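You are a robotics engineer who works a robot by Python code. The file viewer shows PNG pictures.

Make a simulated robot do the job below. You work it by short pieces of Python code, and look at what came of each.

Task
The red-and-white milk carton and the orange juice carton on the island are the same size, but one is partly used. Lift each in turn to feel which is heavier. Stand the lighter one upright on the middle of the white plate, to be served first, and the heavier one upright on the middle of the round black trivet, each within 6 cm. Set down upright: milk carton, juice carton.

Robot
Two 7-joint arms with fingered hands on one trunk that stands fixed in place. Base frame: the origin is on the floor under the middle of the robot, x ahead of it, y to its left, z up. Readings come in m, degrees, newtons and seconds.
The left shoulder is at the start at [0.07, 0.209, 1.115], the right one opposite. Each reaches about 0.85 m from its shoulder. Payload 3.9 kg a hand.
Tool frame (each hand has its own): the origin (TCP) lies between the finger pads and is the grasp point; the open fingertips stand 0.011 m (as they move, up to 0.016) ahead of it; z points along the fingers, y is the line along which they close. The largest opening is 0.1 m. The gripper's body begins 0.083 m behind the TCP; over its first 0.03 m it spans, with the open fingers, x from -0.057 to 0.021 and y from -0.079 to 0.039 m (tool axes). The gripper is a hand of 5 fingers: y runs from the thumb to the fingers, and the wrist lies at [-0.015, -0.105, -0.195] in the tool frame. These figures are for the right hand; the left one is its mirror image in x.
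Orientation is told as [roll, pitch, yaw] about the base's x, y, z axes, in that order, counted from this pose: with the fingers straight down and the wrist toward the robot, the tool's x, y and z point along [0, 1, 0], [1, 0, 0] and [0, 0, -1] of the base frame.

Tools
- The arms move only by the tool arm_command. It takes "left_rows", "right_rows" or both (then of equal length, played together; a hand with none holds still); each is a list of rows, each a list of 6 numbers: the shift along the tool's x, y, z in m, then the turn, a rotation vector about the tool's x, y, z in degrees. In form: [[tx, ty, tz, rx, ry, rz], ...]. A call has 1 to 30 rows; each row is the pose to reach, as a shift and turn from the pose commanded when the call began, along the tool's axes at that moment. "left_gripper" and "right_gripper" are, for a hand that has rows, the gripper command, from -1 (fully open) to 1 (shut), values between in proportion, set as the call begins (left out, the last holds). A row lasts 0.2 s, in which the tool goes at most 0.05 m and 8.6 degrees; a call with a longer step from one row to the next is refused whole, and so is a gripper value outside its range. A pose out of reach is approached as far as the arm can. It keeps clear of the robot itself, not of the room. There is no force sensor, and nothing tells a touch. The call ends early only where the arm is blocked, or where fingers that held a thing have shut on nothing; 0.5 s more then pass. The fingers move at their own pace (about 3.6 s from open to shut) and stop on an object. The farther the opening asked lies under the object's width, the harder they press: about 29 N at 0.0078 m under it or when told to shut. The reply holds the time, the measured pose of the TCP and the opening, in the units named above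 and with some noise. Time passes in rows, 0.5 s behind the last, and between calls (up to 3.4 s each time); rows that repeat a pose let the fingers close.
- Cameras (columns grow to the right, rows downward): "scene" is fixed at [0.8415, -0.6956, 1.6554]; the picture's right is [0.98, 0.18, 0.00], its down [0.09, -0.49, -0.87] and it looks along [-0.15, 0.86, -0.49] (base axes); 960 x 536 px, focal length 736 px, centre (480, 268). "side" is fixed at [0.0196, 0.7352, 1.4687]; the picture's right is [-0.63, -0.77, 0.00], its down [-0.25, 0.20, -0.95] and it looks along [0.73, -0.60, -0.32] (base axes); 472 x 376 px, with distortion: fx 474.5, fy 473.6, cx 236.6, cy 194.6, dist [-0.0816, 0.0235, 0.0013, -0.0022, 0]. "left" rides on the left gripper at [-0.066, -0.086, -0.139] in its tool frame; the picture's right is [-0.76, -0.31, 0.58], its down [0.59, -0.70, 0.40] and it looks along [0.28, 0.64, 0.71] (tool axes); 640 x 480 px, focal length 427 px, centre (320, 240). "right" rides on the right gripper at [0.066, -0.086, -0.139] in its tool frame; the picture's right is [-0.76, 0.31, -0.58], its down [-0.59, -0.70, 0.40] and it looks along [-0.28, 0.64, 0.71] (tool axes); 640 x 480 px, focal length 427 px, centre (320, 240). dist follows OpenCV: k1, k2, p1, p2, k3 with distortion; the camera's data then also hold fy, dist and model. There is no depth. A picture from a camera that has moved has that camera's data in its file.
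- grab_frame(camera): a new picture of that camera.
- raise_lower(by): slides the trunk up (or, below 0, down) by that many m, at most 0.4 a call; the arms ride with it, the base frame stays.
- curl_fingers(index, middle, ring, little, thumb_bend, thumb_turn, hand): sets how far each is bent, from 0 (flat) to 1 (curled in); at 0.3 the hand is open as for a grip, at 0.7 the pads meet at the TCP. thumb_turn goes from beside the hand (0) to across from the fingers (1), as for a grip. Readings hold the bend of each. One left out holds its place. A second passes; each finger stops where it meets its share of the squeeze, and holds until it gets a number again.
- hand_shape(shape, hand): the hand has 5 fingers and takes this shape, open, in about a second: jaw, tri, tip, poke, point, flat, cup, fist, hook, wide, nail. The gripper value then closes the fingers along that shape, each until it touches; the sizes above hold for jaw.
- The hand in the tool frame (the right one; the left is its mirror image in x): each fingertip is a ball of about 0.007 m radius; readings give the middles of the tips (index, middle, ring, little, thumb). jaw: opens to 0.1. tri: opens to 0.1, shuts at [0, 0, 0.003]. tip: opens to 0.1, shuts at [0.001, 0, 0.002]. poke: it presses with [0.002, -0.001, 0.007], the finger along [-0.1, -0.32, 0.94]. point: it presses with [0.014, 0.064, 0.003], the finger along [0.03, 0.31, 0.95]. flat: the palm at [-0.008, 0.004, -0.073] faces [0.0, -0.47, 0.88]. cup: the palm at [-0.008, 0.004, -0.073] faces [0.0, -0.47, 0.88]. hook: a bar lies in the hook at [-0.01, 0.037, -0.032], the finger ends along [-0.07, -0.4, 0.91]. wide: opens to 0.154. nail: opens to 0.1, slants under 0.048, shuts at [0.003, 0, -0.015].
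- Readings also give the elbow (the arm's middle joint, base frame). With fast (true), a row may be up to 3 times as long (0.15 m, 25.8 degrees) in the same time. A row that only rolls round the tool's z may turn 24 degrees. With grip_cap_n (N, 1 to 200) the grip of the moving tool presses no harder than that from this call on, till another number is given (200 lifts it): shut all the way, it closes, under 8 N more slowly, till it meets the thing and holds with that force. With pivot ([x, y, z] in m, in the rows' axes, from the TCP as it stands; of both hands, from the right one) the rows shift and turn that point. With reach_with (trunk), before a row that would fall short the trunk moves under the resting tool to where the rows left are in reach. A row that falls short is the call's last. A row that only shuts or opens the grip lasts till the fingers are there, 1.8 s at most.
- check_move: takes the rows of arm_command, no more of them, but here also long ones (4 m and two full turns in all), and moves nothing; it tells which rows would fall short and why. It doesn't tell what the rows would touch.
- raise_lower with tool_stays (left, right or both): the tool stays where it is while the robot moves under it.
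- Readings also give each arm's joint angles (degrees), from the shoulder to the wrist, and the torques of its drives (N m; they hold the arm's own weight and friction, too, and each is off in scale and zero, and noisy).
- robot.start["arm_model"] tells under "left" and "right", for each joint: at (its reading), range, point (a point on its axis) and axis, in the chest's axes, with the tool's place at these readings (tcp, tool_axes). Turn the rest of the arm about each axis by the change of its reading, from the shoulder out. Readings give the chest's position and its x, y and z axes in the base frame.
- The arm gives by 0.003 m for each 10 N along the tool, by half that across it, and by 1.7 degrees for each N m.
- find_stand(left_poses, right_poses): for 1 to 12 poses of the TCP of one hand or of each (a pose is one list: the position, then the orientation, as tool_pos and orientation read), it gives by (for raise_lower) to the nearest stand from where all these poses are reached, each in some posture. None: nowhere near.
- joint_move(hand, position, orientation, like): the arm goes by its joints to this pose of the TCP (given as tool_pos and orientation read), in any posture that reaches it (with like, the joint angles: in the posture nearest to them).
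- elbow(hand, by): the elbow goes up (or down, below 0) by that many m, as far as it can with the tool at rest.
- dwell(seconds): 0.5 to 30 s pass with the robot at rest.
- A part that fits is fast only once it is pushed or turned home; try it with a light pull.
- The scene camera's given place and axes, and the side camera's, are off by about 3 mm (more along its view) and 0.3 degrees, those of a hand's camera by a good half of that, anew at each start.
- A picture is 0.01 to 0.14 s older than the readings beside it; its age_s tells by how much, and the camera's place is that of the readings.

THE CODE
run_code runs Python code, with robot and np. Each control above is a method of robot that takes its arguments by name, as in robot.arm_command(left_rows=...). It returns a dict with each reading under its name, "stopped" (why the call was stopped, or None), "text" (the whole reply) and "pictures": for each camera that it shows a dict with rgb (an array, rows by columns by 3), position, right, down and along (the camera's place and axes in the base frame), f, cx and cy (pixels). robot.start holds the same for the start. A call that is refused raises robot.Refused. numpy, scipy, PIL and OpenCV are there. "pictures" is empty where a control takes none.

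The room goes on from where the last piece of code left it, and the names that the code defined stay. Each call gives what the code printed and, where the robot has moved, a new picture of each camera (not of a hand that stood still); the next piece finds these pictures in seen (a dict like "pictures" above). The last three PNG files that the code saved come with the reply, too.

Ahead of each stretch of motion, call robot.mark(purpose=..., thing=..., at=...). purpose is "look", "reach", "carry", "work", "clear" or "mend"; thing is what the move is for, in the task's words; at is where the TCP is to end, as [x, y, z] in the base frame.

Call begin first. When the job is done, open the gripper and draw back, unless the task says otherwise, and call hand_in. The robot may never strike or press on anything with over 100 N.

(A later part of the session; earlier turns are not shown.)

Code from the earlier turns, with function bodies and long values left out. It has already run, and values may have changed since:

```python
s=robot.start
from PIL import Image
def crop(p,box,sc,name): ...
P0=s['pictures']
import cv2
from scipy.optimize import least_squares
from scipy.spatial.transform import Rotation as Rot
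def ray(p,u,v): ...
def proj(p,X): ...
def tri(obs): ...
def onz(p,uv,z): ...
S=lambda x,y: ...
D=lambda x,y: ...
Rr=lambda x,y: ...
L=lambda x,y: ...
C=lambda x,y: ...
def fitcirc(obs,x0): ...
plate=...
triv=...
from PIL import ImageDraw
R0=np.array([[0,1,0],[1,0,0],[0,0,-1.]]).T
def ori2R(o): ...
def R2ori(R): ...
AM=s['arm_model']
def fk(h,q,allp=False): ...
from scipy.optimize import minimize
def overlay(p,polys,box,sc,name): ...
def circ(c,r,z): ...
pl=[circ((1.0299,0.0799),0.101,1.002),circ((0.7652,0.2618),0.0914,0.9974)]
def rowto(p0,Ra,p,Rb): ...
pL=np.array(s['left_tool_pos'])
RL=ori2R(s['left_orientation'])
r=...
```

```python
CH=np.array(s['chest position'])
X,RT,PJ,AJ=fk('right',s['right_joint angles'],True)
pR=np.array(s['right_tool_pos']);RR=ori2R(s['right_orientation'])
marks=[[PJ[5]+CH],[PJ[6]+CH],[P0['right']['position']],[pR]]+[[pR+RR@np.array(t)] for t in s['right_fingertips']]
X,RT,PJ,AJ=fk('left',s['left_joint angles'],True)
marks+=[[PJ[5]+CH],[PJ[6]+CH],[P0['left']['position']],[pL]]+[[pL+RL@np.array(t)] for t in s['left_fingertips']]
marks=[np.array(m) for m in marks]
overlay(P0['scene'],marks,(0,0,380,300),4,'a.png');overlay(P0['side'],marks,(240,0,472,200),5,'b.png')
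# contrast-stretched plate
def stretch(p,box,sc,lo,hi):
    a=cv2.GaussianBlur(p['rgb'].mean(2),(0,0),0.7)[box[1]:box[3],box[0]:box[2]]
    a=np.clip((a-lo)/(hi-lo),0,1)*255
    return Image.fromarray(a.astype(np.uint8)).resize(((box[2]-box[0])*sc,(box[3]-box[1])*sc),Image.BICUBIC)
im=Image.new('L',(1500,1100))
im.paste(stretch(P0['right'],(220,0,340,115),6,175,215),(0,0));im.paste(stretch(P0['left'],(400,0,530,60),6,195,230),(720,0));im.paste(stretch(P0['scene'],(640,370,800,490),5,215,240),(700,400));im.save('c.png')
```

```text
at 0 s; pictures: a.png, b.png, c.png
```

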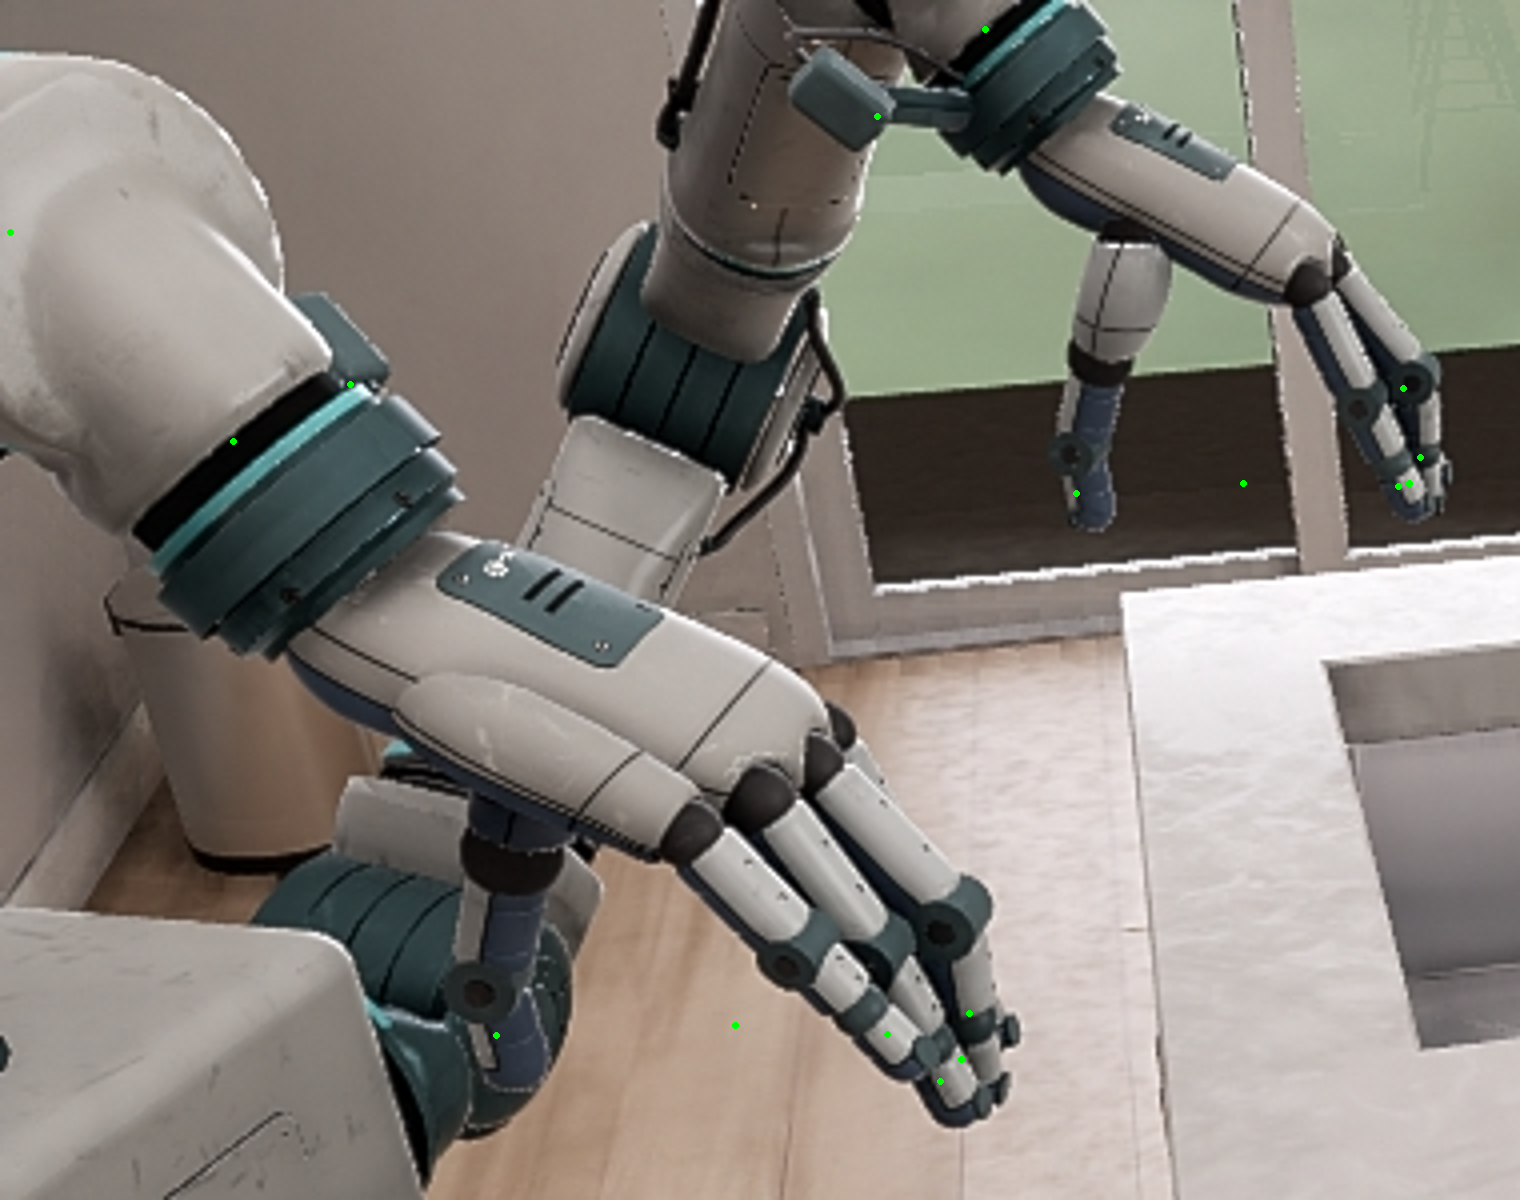

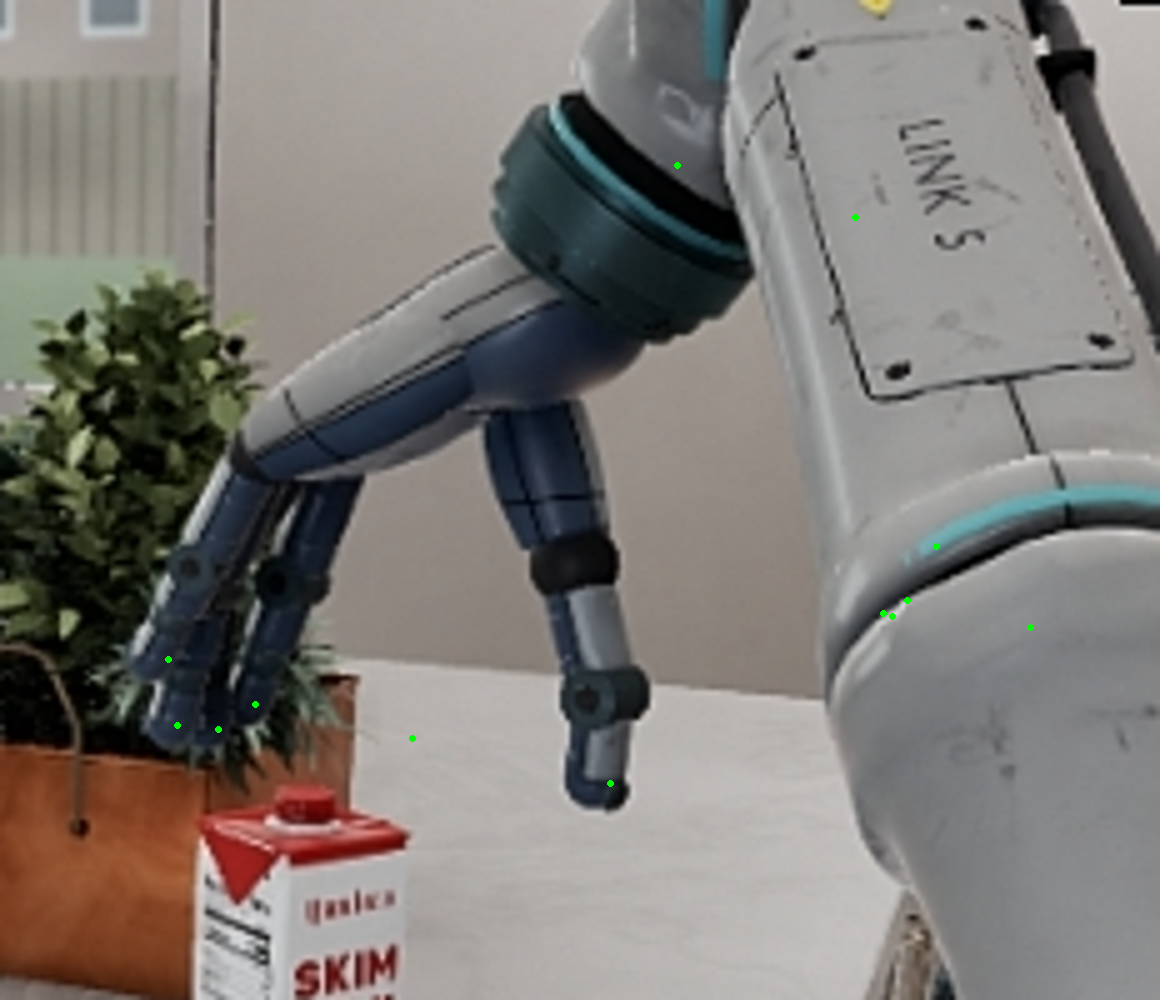

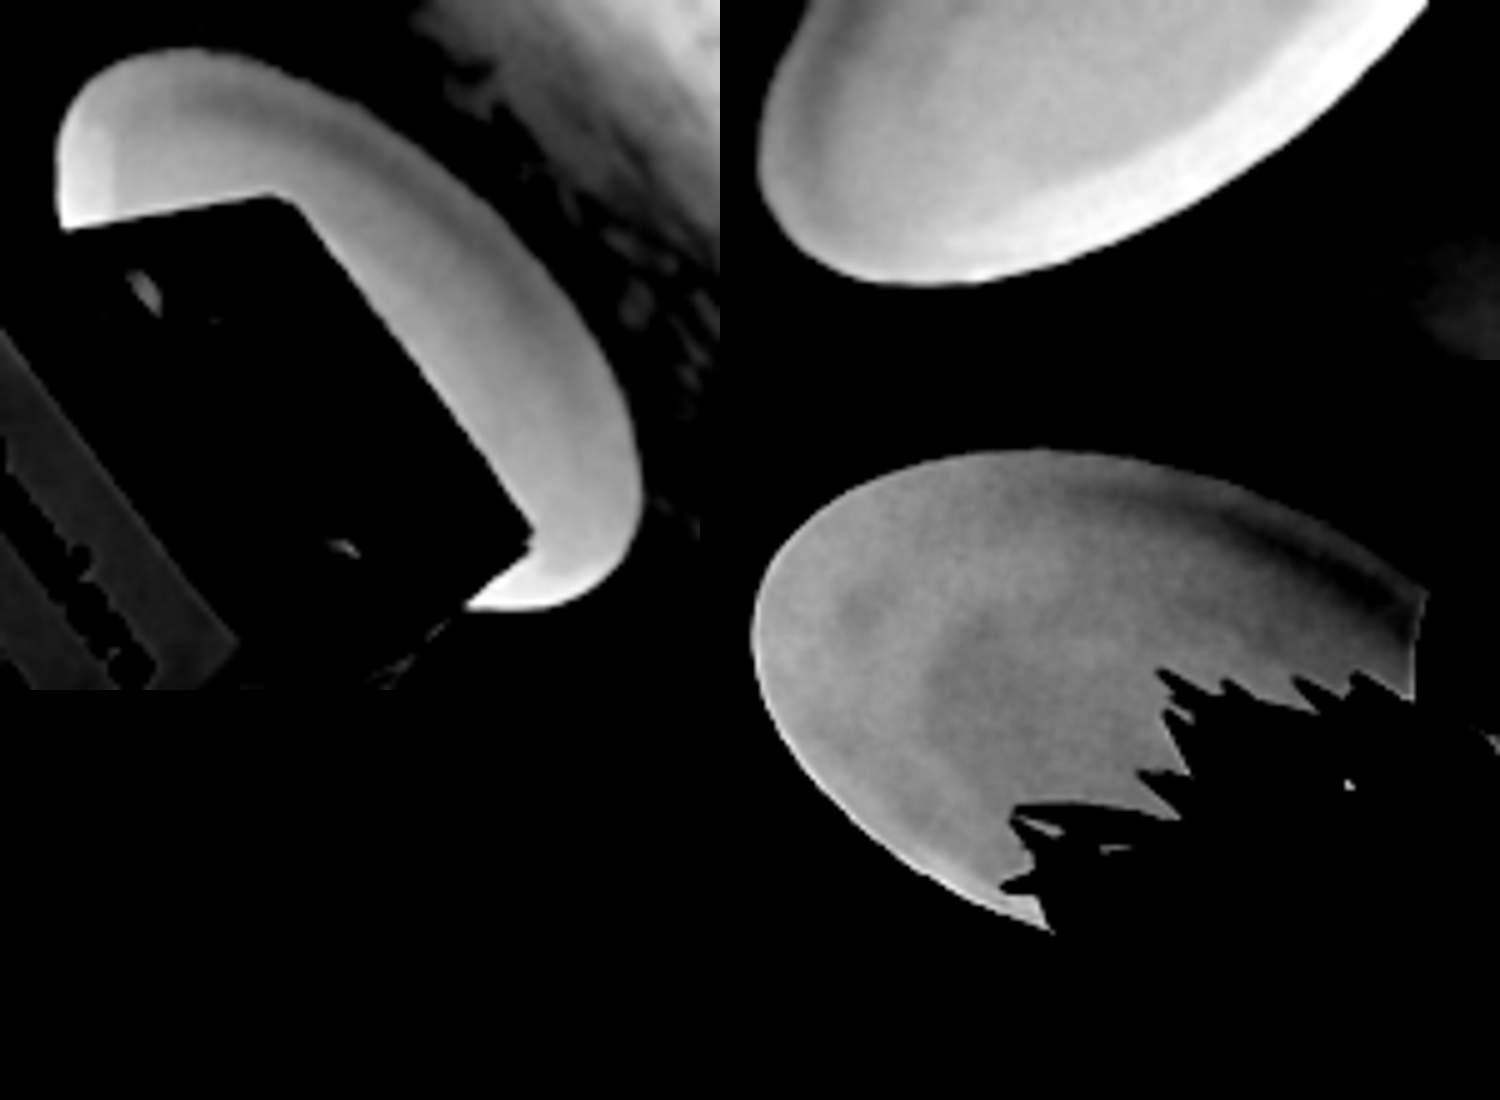

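```python
r=robot.grab_frame(camera='side');print(r['text'])
from scipy.spatial.transform import Slerp
def sideR(h,head):
    a=np.radians(head);z=np.array([np.cos(a),np.sin(a),0]);x=np.array([0,0,1. if h=='right' else -1.])
    return np.c_[x,np.cross(z,x),z]
def jac(h,q):
    X,R,P,A=fk(h,q,True);return X,R,np.r_[np.cross(A,X-P).T,A.T],P
def simik(h,q,poses,ch=None,show=3):
    ch=CH if ch is None else ch
    q=np.array(q,float);rg=np.array(AM[h]['range'])
    for k,(p,Rt) in enumerate(poses):
        for it in range(60):
            X,R,J,P=jac(h,q);e=np.r_[p-ch-X,0.2*Rot.from_matrix(Rt@R.T).as_rotvec()];J=J.copy();J[3:]*=0.2
            if np.linalg.norm(e)<1e-4:break
            q=np.clip(q+0.5*np.degrees(J.T@np.linalg.solve(J@J.T+1e-4*np.eye(6),e)),rg[:,0],rg[:,1])
        if show and (k%show==0 or k==len(poses)-1): print(k,p,q.round(0),'elb',(P[3]+ch).round(3),'wr',(P[5]+ch).round(3),round(np.linalg.norm(e),4))
    return q
def bez(cp,t):
    cp=[np.array(c,float) for c in cp]
    while len(cp)>1: cp=[a+(b-a)*t for a,b in zip(cp,cp[1:])]
    return cp[0]
def ease(t): return 0.5*t+0.5*(3*t*t-2*t**3)
def path(cp,Ra,Rb,n,r0=0,r1=1):
    sl=Slerp([0,1],Rot.from_matrix([Ra,Rb]))
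    return [(bez(cp,ease(i/n)),sl(ease(np.clip((i/n-r0)/(r1-r0),0,1))).as_matrix()) for i in range(1,n+1)]
cmd={'left':(pL.copy(),RL.copy()),'right':(pR.copy(),RR.copy())}
def rows(h,poses): return [rowto(*cmd[h],p,R) for p,R in poses]
def steps(h,poses):
    Q=[cmd[h]]+list(poses)
    return max(np.linalg.norm(b[0]-a[0]) for a,b in zip(Q,Q[1:])),max(np.degrees(Rot.from_matrix(a[1].T@b[1]).magnitude()) for a,b in zip(Q,Q[1:]))
milk=np.array([0.6966,0.0042]);juice=np.array([0.6365,0.3975]);ZT=0.984
Rm=sideR('right',80);gm=np.r_[milk,1.135]-0.005*Rm[:,2];pre=gm-0.07*Rm[:,2]
pa=path([pR,[0.55,-0.17,1.22],pre-0.07*Rm[:,2],pre],RR,Rm,16,0,0.92)
print(steps('right',pa));q=simik('right',s['right_joint angles'],pa+[(gm,Rm)])
print(robot.check_move(right_rows=rows('right',pa+[(gm,Rm)]))['text'])
```

```text
taken
(np.float64(0.028517100158021415), np.float64(7.800556316724233))
0 [ 0.4605 -0.1336  1.3029] [168.  41.  56.  92. -24. -95.  62.] elb [ 0.134 -0.379  1.34 ] wr [ 0.359 -0.179  1.495] 0.0001
3 [ 0.5121 -0.1455  1.2581] [161.  51.  54.  96. -32. -78.  61.] elb [ 0.152 -0.418  1.298] wr [ 0.408 -0.239  1.43 ] 0.0001
6 [ 0.5781 -0.1449  1.2053] [148.  59.  53.  98. -37. -53.  55.] elb [ 0.176 -0.443  1.249] wr [ 0.466 -0.289  1.331] 0.0001
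9 [ 0.6372 -0.1263  1.1623] [128.  60.  60.  96. -30. -28.  42.] elb [ 0.21  -0.447  1.204] wr [ 0.514 -0.3    1.226] 0.0001
12 [ 0.6724 -0.0963  1.1398] [101.  59.  81.  93. -18. -13.  24.] elb [ 0.244 -0.439  1.143] wr [ 0.539 -0.274  1.146] 0.0001
15 [ 0.6836 -0.0697  1.135 ] [ 89.  55.  93.  92. -15.  -6.  18.] elb [ 0.262 -0.427  1.111] wr [ 0.546 -0.243  1.12 ] 0.0001
16 [ 0.6957 -0.0007  1.135 ] [ 92.  44.  88.  89. -17.   2.  18.] elb [ 0.297 -0.39   1.122] wr [ 0.558 -0.175  1.12 ] 0.0001
every row is in reach
right fingertips at the last pose, as now bent (base frame): [[0.749, -0.01, 1.14], [0.752, -0.007, 1.123], [0.751, -0.01, 1.106], [0.744, -0.03, 1.091], [0.639, 0.013, 1.134]]
at 0 s; pictures: scene, side
```

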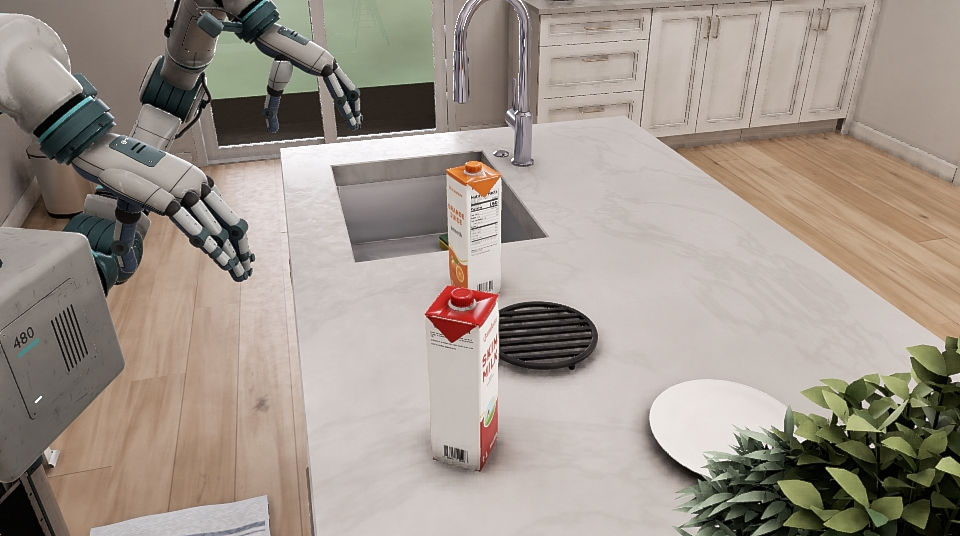

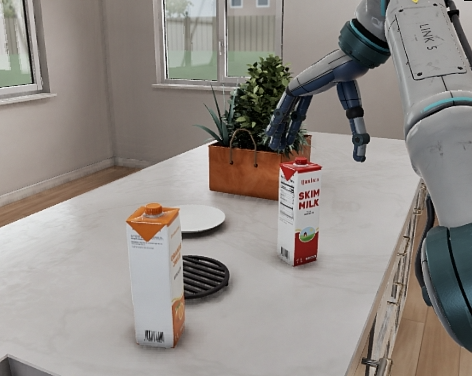

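```python
log=[('start',s)]
def show(r,h):
    print('stopped',r['stopped'],'t',r['t'],'chest',r['chest position'])
    for k in('tool_pos','orientation','width','bend','fingertips','joint angles','joint torques','elbow'): print(' ',h,k,r[h+'_'+k])
def go(h,poses,tag='',**kw):
    r=robot.arm_command(**{h+'_rows':rows(h,poses)},**kw)
    cmd[h]=(np.array(poses[-1][0]),poses[-1][1])
    log.append((tag,{k:v for k,v in r.items() if k!='pictures'}));show(r,h)
    extra=[l for l in r['text'].split('\n') if not l.startswith(('left_','right_','t:','trunk','chest'))]
    if extra: print(extra)
    print('  cmd',cmd[h][0],R2ori(cmd[h][1]))
    return r
robot.mark(purpose='reach',thing='milk carton',at=gm.tolist())
r=go('right',pa,'pre_milk')
```

```text
stopped None t 3.6 chest [0.0008, -0.0, 1.1146]
  right tool_pos [0.6827, -0.0695, 1.1327]
  right orientation [90.0, 0.1, -10.1]
  right width 0.1
  right bend [0.3, 0.3, 0.3, 0.3, 0.3, 0.98]
  right fingertips [[0.0063, 0.0548, 0.0007], [-0.0105, 0.0568, 0.0042], [-0.0281, 0.0572, 0.0001], [-0.0429, 0.0528, -0.0205], [0.0005, -0.0582, 0.0024]]
  right joint angles [87.0, 54.6, 94.3, 92.5, -20.8, -6.3, 22.6]
  right joint torques [15.86, 1.32, 9.78, 0.58, 0.08, 0.35, 0.02]
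  right elbow [0.2624, -0.4247, 1.1082]
["right joints allow a turn about the tool's z of: [110.0, -100.0]"]
  cmd [ 0.6836 -0.0697  1.135 ] [ 90.   0. -10.]
at 4 s; pictures: scene, right, side
```

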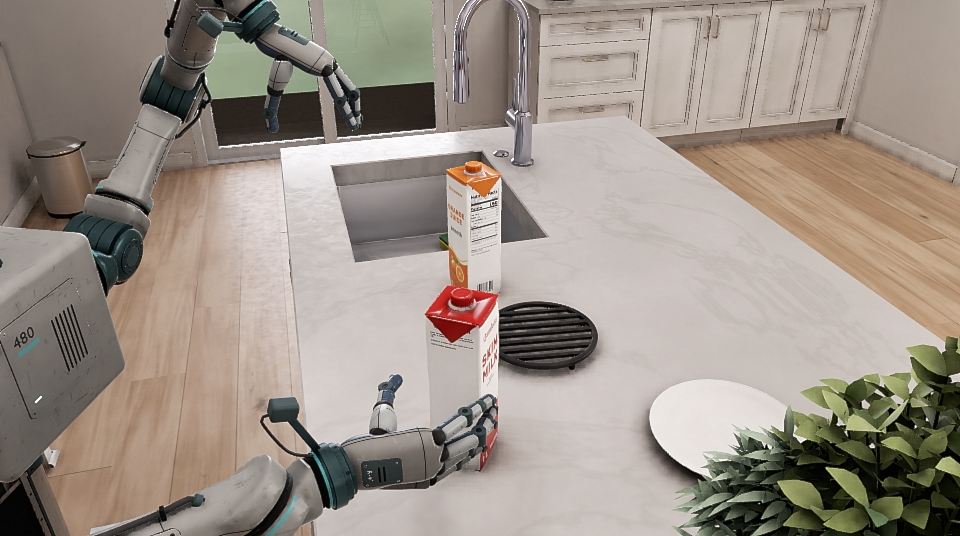

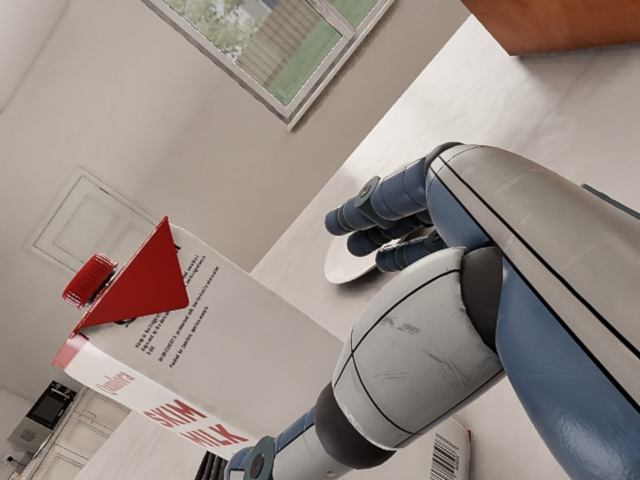

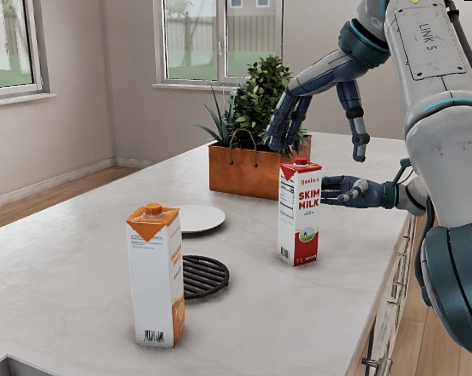

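```python
def boxp(c,yaw,z0,w=0.066,hh=0.219,R=None):
    R=Rot.from_euler('z',yaw,degrees=True).as_matrix() if R is None else R
    b=np.array([[-1,-1,0],[1,-1,0],[1,1,0],[-1,1,0],[-1,-1,0]])*w/2
    o=np.r_[c[:2],z0];B=b@R.T+o;Tp=(b+[0,0,hh])@R.T+o
    return [B,Tp]+[np.array([B[i],Tp[i]]) for i in range(4)]
P1=dict(seen)
overlay(seen['right'],boxp(milk,-10,ZT)+pl,(0,150,520,480),3,'a.png')
```

```text
at 4 s; pictures: a.png
```

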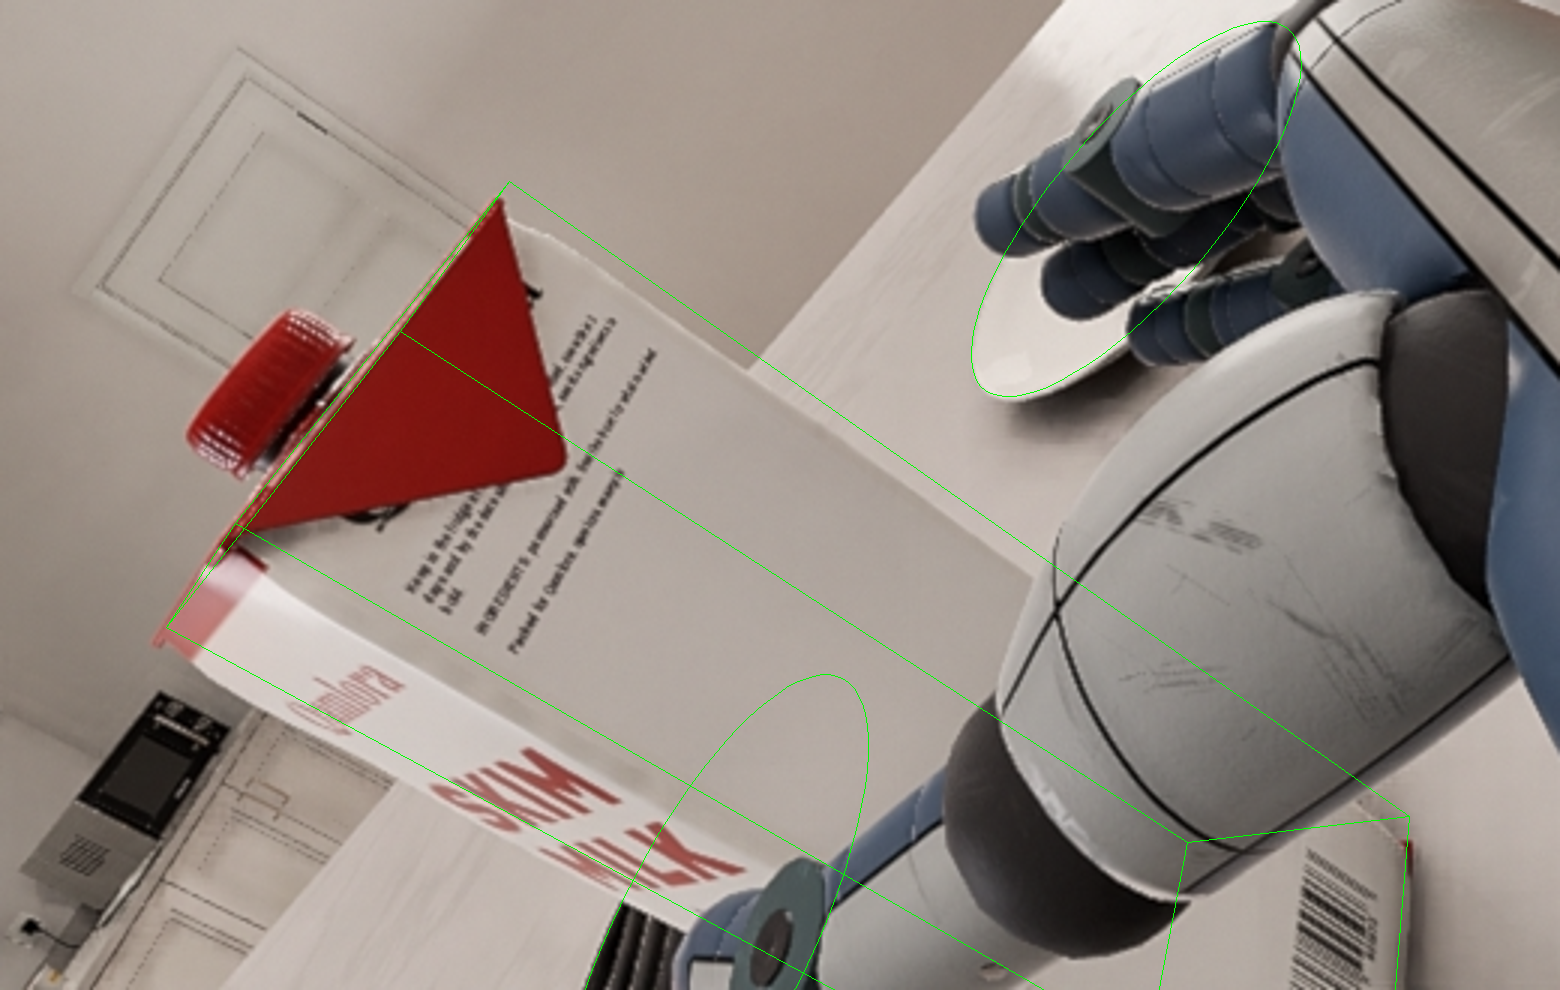

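```python
milk=np.array([0.695,0.006])
gm=np.r_[milk,1.135]-0.009*Rm[:,2]+0.002*Rm[:,1]
robot.mark(purpose='reach',thing='milk carton',at=gm.tolist())
r=go('right',path([pre,gm],Rm,Rm,5),'at_milk')
r=go('right',[(gm,Rm)],'grip_milk',right_gripper=1,grip_cap_n=24)
```

```text
stopped None t 5.0 chest [0.0009, 0.0001, 1.1146]
  right tool_pos [0.6947, -0.0032, 1.1343]
  right orientation [90.0, 0.1, -10.0]
  right width 0.1
  right bend [0.3, 0.3, 0.3, 0.3, 0.3, 0.98]
  right fingertips [[0.0063, 0.0548, 0.0007], [-0.0105, 0.0568, 0.0042], [-0.0281, 0.0572, 0.0001], [-0.0429, 0.0528, -0.0205], [0.0005, -0.0582, 0.0024]]
  right joint angles [91.8, 44.9, 88.2, 89.3, -21.5, 1.7, 22.1]
  right joint torques [16.82, 0.2, 9.6, -0.3, 0.08, 0.38, -0.06]
  right elbow [0.2913, -0.3897, 1.1224]
["right joints allow a turn about the tool's z of: [110.0, -30.0]"]
  cmd [ 0.6954 -0.0032  1.135 ] [ 90.   0. -10.]
stopped None t 7.3 chest [0.0009, -0.0002, 1.1145]
  right tool_pos [0.6943, -0.0053, 1.1329]
  right orientation [90.0, -0.2, -10.0]
  right width 0.0552
  right bend [0.49, 0.48, 0.48, 0.51, 0.46, 0.99]
  right fingertips [[0.0057, 0.034, 0.0036], [-0.0111, 0.0341, 0.0039], [-0.0272, 0.0352, -0.0004], [-0.0426, 0.0336, -0.0128], [0.001, -0.0422, 0.0036]]
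  right joint angles [91.6, 45.0, 88.4, 89.3, -21.6, 1.6, 21.9]
  right joint torques [16.25, 0.27, 10.48, 0.37, 0.08, 0.4, 0.05]
  right elbow [0.293, -0.3911, 1.1203]
["right joints allow a turn about the tool's z of: [110.0, -30.0]"]
  cmd [ 0.6954 -0.0032  1.135 ] [ 90.   0. -10.]
at 7 s; pictures: scene, right, side
```

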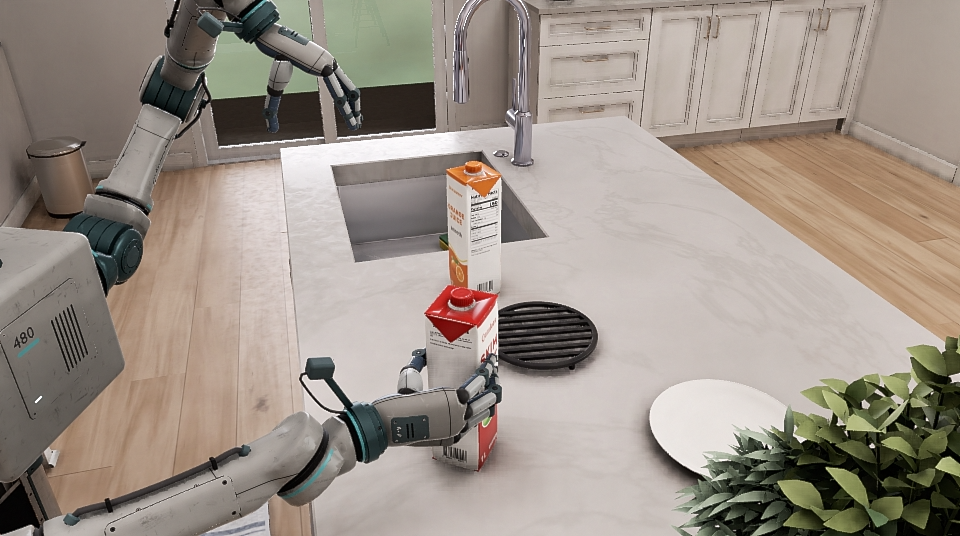

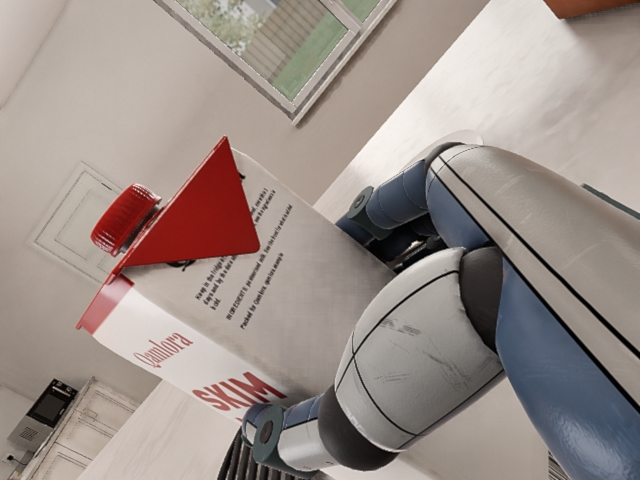

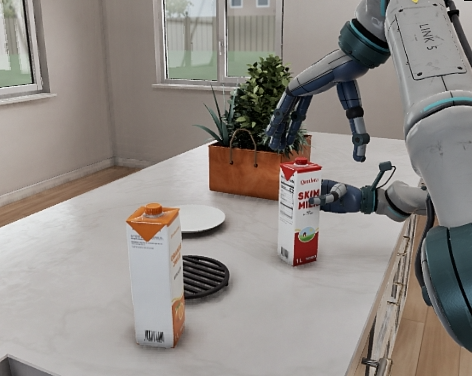

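```python
Pg=dict(seen)
up_m=gm+[0,0,0.06]
robot.mark(purpose='work',thing='milk carton',at=up_m.tolist())
r=go('right',path([gm,up_m],Rm,Rm,5),'lift_milk')
def weigh(h,a,b):
    X,R,J,P=jac(h,b[h+'_joint angles']);col=J[2]*9.81
    d=np.array(b[h+'_joint torques'])-np.array(a[h+'_joint torques'])
    print('Nm/kg',col,'\ndelta',d,'\nper joint',d/col,'\nmass',col@d/(col@col))
LG=dict(log)
weigh('right',LG['at_milk'],LG['lift_milk']);weigh('right',LG['grip_milk'],LG['lift_milk'])
```

```text
stopped None t 8.8 chest [0.0001, -0.001, 1.1145]
  right tool_pos [0.6964, -0.0046, 1.1935]
  right orientation [90.1, 0.1, -10.0]
  right width 0.0542
  right bend [0.48, 0.48, 0.49, 0.45, 0.47, 1.0]
  right fingertips [[0.005, 0.0349, 0.004], [-0.0108, 0.0345, 0.004], [-0.0276, 0.0339, 0.0008], [-0.0429, 0.0401, -0.0147], [-0.0009, -0.0407, 0.0045]]
  right joint angles [106.2, 43.5, 78.2, 87.8, -15.1, 0.1, 26.8]
  right joint torques [19.45, -0.39, 12.51, -2.14, 0.21, 1.0, 0.16]
  right elbow [0.2921, -0.3872, 1.1713]
["right joints allow a turn about the tool's z of: [100.0, -40.0]"]
  cmd [ 0.6954 -0.0032  1.195 ] [ 90.   0. -10.]
Nm/kg [ 6.1312  0.5622  5.624  -1.1046  0.3233  1.0004  0.3265] 
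delta [ 2.63 -0.59  2.91 -1.84  0.13  0.62  0.22] 
per joint [ 0.429  -1.0494  0.5174  1.6658  0.4021  0.6197  0.6737] 
mass 0.48529125911362136
Nm/kg [ 6.1312  0.5622  5.624  -1.1046  0.3233  1.0004  0.3265] 
delta [ 3.2  -0.66  2.03 -2.51  0.13  0.6   0.11] 
per joint [ 0.5219 -1.1739  0.361   2.2724  0.4021  0.5998  0.3369] 
mass 0.47404256865120104
at 9 s; pictures: scene, right, side
```

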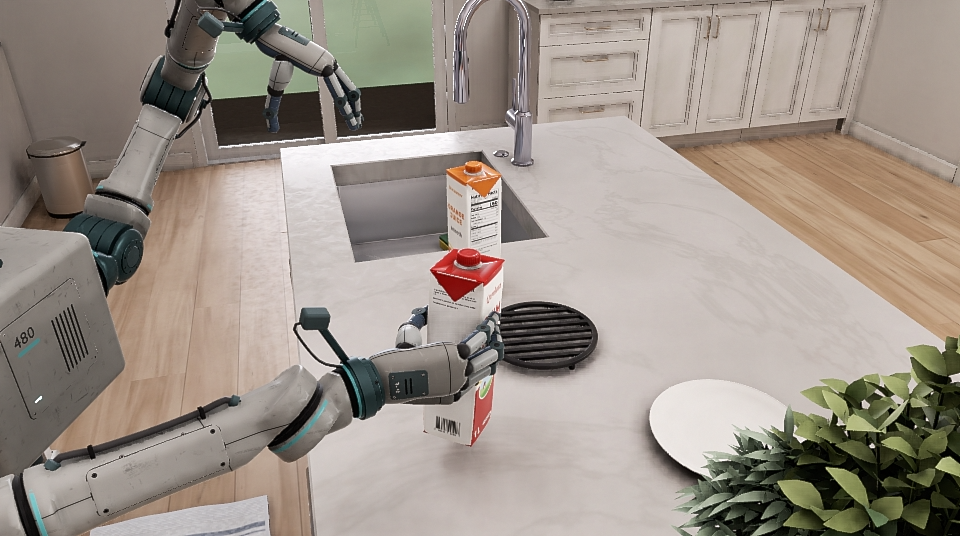

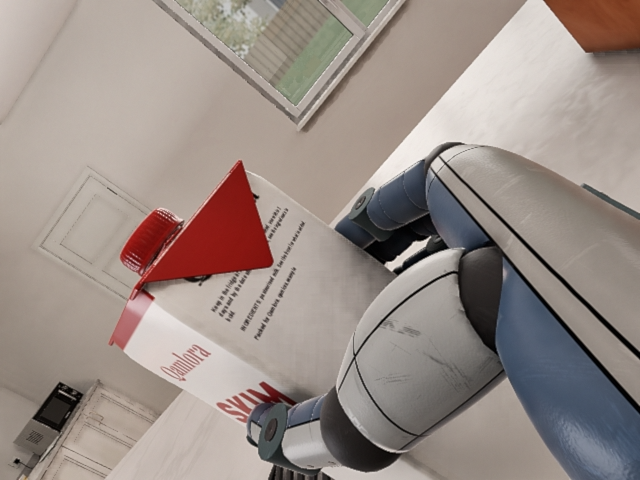

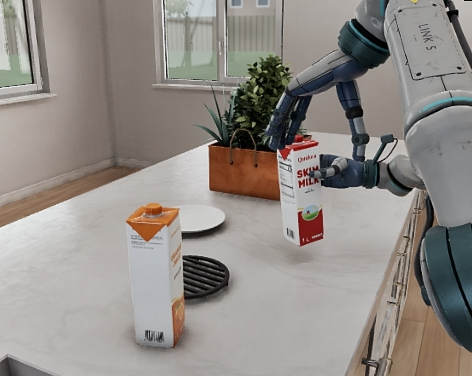

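```python
P2=dict(seen)
crop(seen['scene'],(390,230,530,460),6,'a.png');crop(seen['side'],(260,120,350,260),9,'b.png');crop(seen['right'],(90,140,420,440),4,'c.png')
```

```text
at 9 s; pictures: a.png, b.png, c.png
```

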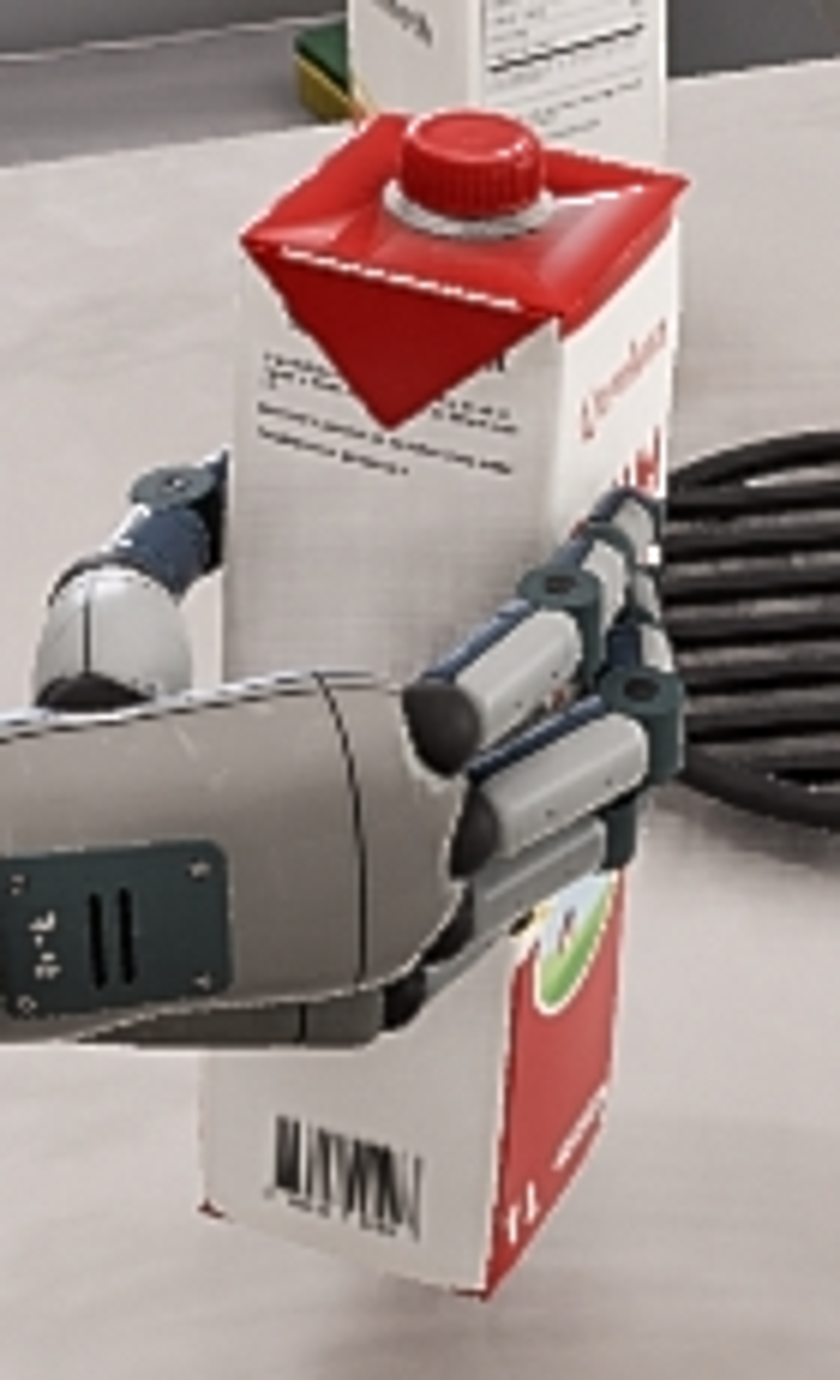

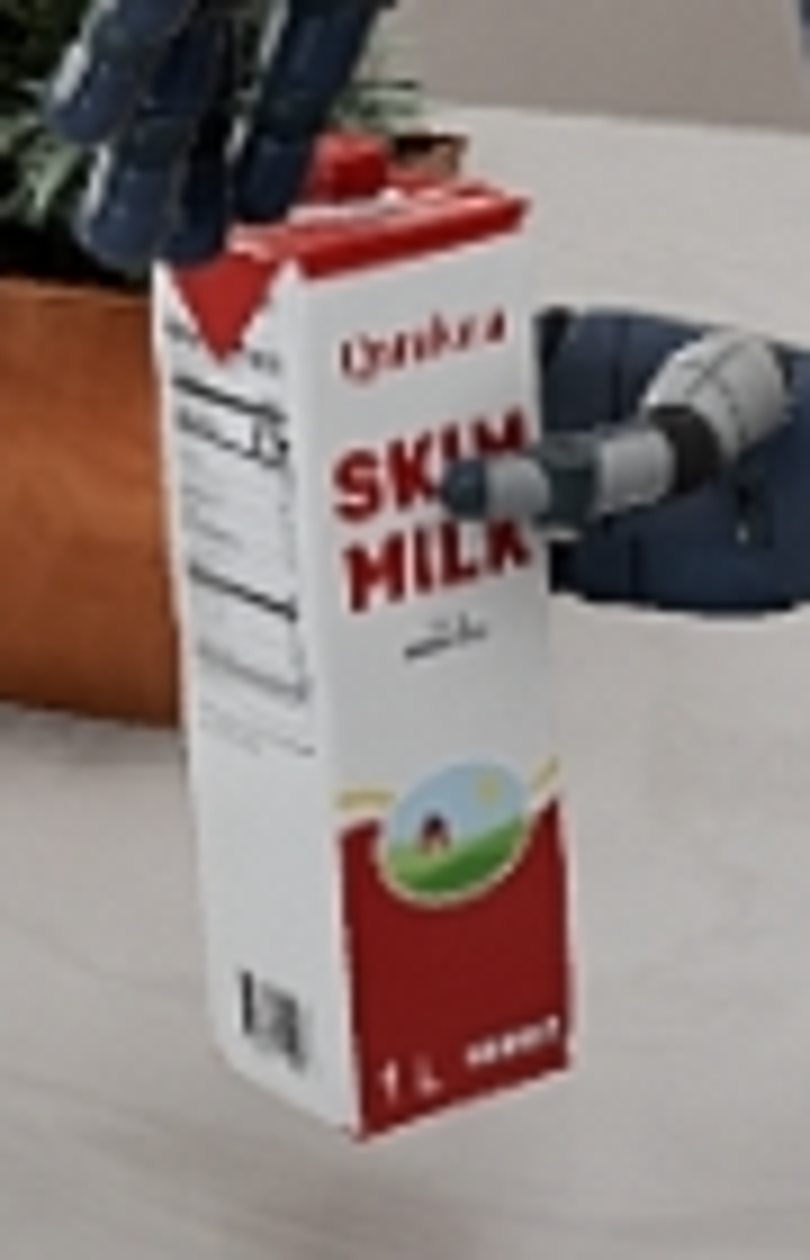

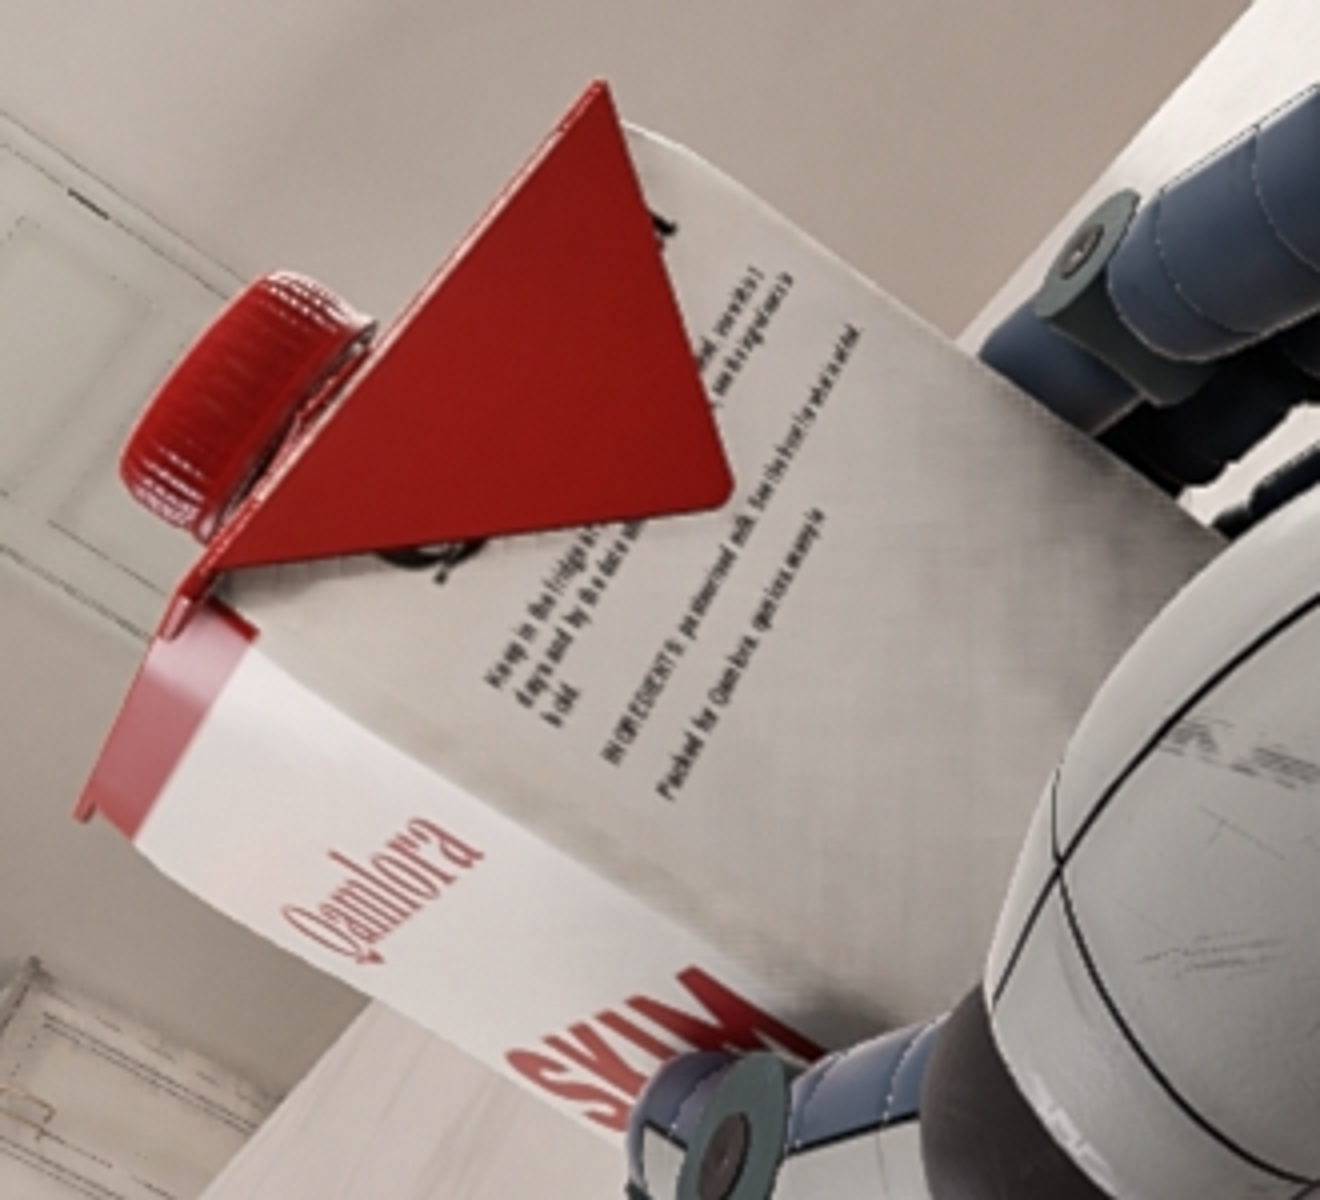

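```python
W=0.033;HH=0.219
def cp_(n):
    if n=='cap': return np.array([0,0,0.235])
    return np.array([W if n[1]=='+' else -W, W if n[2]=='+' else -W, HH if n[0]=='t' else 0])
def fitbox(obs,x0):
    def res(x):
        R=Rot.from_euler('xyz',x[3:],degrees=True).as_matrix();out=[]
        for n,(p,uv) in obs:
            X=x[:3]+R@cp_(n);o,d=ray(p,*uv);v=X-o;out+=list(v-d*(v@d))
        return out
    r=least_squares(res,x0,x_scale=[.01]*3+[1]*3);print('pose',r.x,'res mm',(np.linalg.norm(r.fun.reshape(-1,3),axis=1)*1000).round(1))
    return r.x[:3],Rot.from_euler('xyz',r.x[3:],degrees=True).as_matrix()
def V(p,x0,y0,sc): return lambda x,y:(p,(x0+x/sc,y0+y/sc))
a,b,c=V(P2['scene'],390,230,6),V(P2['side'],260,120,9),V(P2['right'],90,140,4)
bm,Bm=fitbox([('cap',a(472,138)),('t--',a(240,238)),('t+-',a(560,315)),('t++',a(690,178)),('t-+',a(378,112)),('b--',a(198,1212)),('b+-',a(488,1298)),
 ('t--',b(530,203)),('b-+',b(360,1142)),('b--',b(572,1068)),('t+-',c(602,80)),('t--',c(190,585)),('t-+',c(76,818))],[.69,0,1.04,0,0,-10])
pt=np.array(r['right_tool_pos']);Rt=ori2R(r['right_orientation'])
print('bottom in tool',Rt.T@(bm-pt),'axis in tool',Rt.T@Bm[:,2],'mid',Rt.T@(bm+0.15*Bm[:,2]-pt))
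```

```text
pose [  0.6907  -0.0087   1.0333  -5.9453   1.7659 -11.4999] res mm [1.9 1.5 1.7 0.4 0.7 1.4 0.9 3.1 0.7 0.8 1.5 0.5 0.9]
bottom in tool [-0.1602 -0.0046 -0.0053] axis in tool [0.994  0.0316 0.1045] mid [-0.0111  0.0001  0.0104]
at 9 s; pictures: none, as the robot has not moved
```

```python
def redtip(p):
    im=p['rgb'].astype(float);m=(im[...,0]>70)&(im[...,0]>2.2*im[...,1])
    n,lab,st,ce=cv2.connectedComponentsWithStats(m.astype(np.uint8));i=1+np.argmax(st[1:,4]);return ce[i],st[i]
print(r['pictures'].keys())
g=robot.grab_frame(camera='right')
for p in (Pg['right'],r['pictures'].get('right'),P2['right'],g['pictures']['right']):
    if p: print(redtip(p),p['position'],p.get('age_s'))
print(r['text'])
```

```text
dict_keys([])
(array([200.5671, 219.2249]), array([ 110,  137,  150,  149, 8590], dtype=int32)) [ 0.5859 -0.1263  1.1984] 0.019
(array([217.2234, 237.141 ]), array([ 134,  161,  139,  139, 7463], dtype=int32)) [ 0.5874 -0.1266  1.2586] 0.046
(array([217.1936, 237.2028]), array([ 135,  161,  138,  139, 7462], dtype=int32)) [ 0.5874 -0.1266  1.2586] 0.046
t: 8.8
left_tool_pos: [0.434, 0.2473, 1.3243]
left_orientation: [0.0, 0.0, 10.8]
left_width: 0.0998
left_shape: jaw
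left_bend: [0.3, 0.3, 0.3, 0.3, 0.3, 0.98]
left_fingertips: [[-0.0058, 0.0552, -0.0006], [0.0111, 0.0562, 0.0039], [0.0285, 0.058, 0.0002], [0.0422, 0.0521, -0.0212], [-0.0003, -0.0586, 0.0033]]
left_joint angles: [169.6, 50.0, 60.5, 91.2, -26.8, -122.5, 85.6]
left_joint torques: [7.2, -4.95, 5.39, -4.01, -0.51, 0.11, -0.02]
left_elbow: [0.1222, 0.4101, 1.3131]
right_tool_pos: [0.6964, -0.0046, 1.1935]
right_orientation: [90.1, 0.1, -10.0]
right_width: 0.0542
right_shape: jaw
right_bend: [0.48, 0.48, 0.49, 0.45, 0.47, 1.0]
right_fingertips: [[0.005, 0.0349, 0.004], [-0.0108, 0.0345, 0.004], [-0.0276, 0.0339, 0.0008], [-0.0429, 0.0401, -0.0147], [-0.0009, -0.0407, 0.0045]]
right_joint angles: [106.2, 43.5, 78.2, 87.8, -15.1, 0.1, 26.8]
right_joint torques: [19.45, -0.39, 12.51, -2.14, 0.21, 1.0, 0.16]
right_elbow: [0.2921, -0.3872, 1.1713]
right joints allow a turn about the tool's z of: [100.0, -40.0]
trunk travel left (down, up): [-0.756, 0.084]
chest position: [0.0001, -0.001, 1.1145]
chest axes: [[1.0, 0.0, -0.0007], [0.0, 1.0, 0.0], [0.0007, 0.0, 1.0]]
at 9 s; pictures: none, as the robot has not moved
```

```python
robot.mark(purpose='reach',thing='white plate',at=[0.88,0.08,1.0])
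r=robot.curl_fingers(hand='left',index=0.18,middle=0.18,ring=0.18,little=0.12,thumb_bend=0.0,thumb_turn=0.0)
log.append(('curl',r));show(r,'left');show(r,'right')
g=robot.grab_frame(camera='right');print(redtip(g['pictures']['right']))
X,RT,PJ,AJ=fk('left',r['left_joint angles'],True);WL=RT.T@(PJ[5]-X);print('wrist in tool',WL)
print([np.linalg.norm(np.array(t)-WL).round(4) for t in r['left_fingertips']])
```

```text
stopped None t 10.8 chest [0.0, -0.001, 1.1146]
  left tool_pos [0.4343, 0.2476, 1.3254]
  left orientation [0.0, 0.0, 10.8]
  left width 0.1342
  left bend [0.18, 0.18, 0.18, 0.12, 0.07, 0.73]
  left fingertips [[-0.0074, 0.0714, -0.008], [0.0102, 0.0767, -0.0023], [0.03, 0.0736, -0.008], [0.0493, 0.066, -0.0302], [-0.0521, -0.0701, -0.0129]]
  left joint angles [169.8, 50.0, 60.5, 91.2, -26.6, -122.6, 85.7]
  left joint torques [7.35, -5.9, 5.34, -3.99, -0.51, 0.1, -0.01]
  left elbow [0.1222, 0.4101, 1.3131]
stopped None t 10.8 chest [0.0, -0.001, 1.1146]
  right tool_pos [0.6963, -0.0047, 1.1934]
  right orientation [90.1, 0.1, -10.1]
  right width 0.0542
  right bend [0.48, 0.48, 0.49, 0.48, 0.47, 1.0]
  right fingertips [[0.0055, 0.035, 0.0034], [-0.0108, 0.0345, 0.004], [-0.0276, 0.0339, 0.0008], [-0.0428, 0.0383, -0.0139], [-0.0004, -0.0402, 0.0042]]
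  right joint angles [106.1, 43.5, 78.3, 87.8, -15.1, 0.2, 26.8]
  right joint torques [19.47, -0.12, 12.41, -2.27, 0.25, 0.9, 0.18]
  right elbow [0.2921, -0.3872, 1.1713]
(array([216.6169, 236.3192]), array([ 133,  161,  139,  138, 7429], dtype=int32))
wrist in tool [ 0.0151 -0.1052 -0.1949]
[np.float64(0.2581), np.float64(0.265), np.float64(0.2591), np.float64(0.2401), np.float64(0.1972)]
at 11 s; pictures: scene, left, side
```

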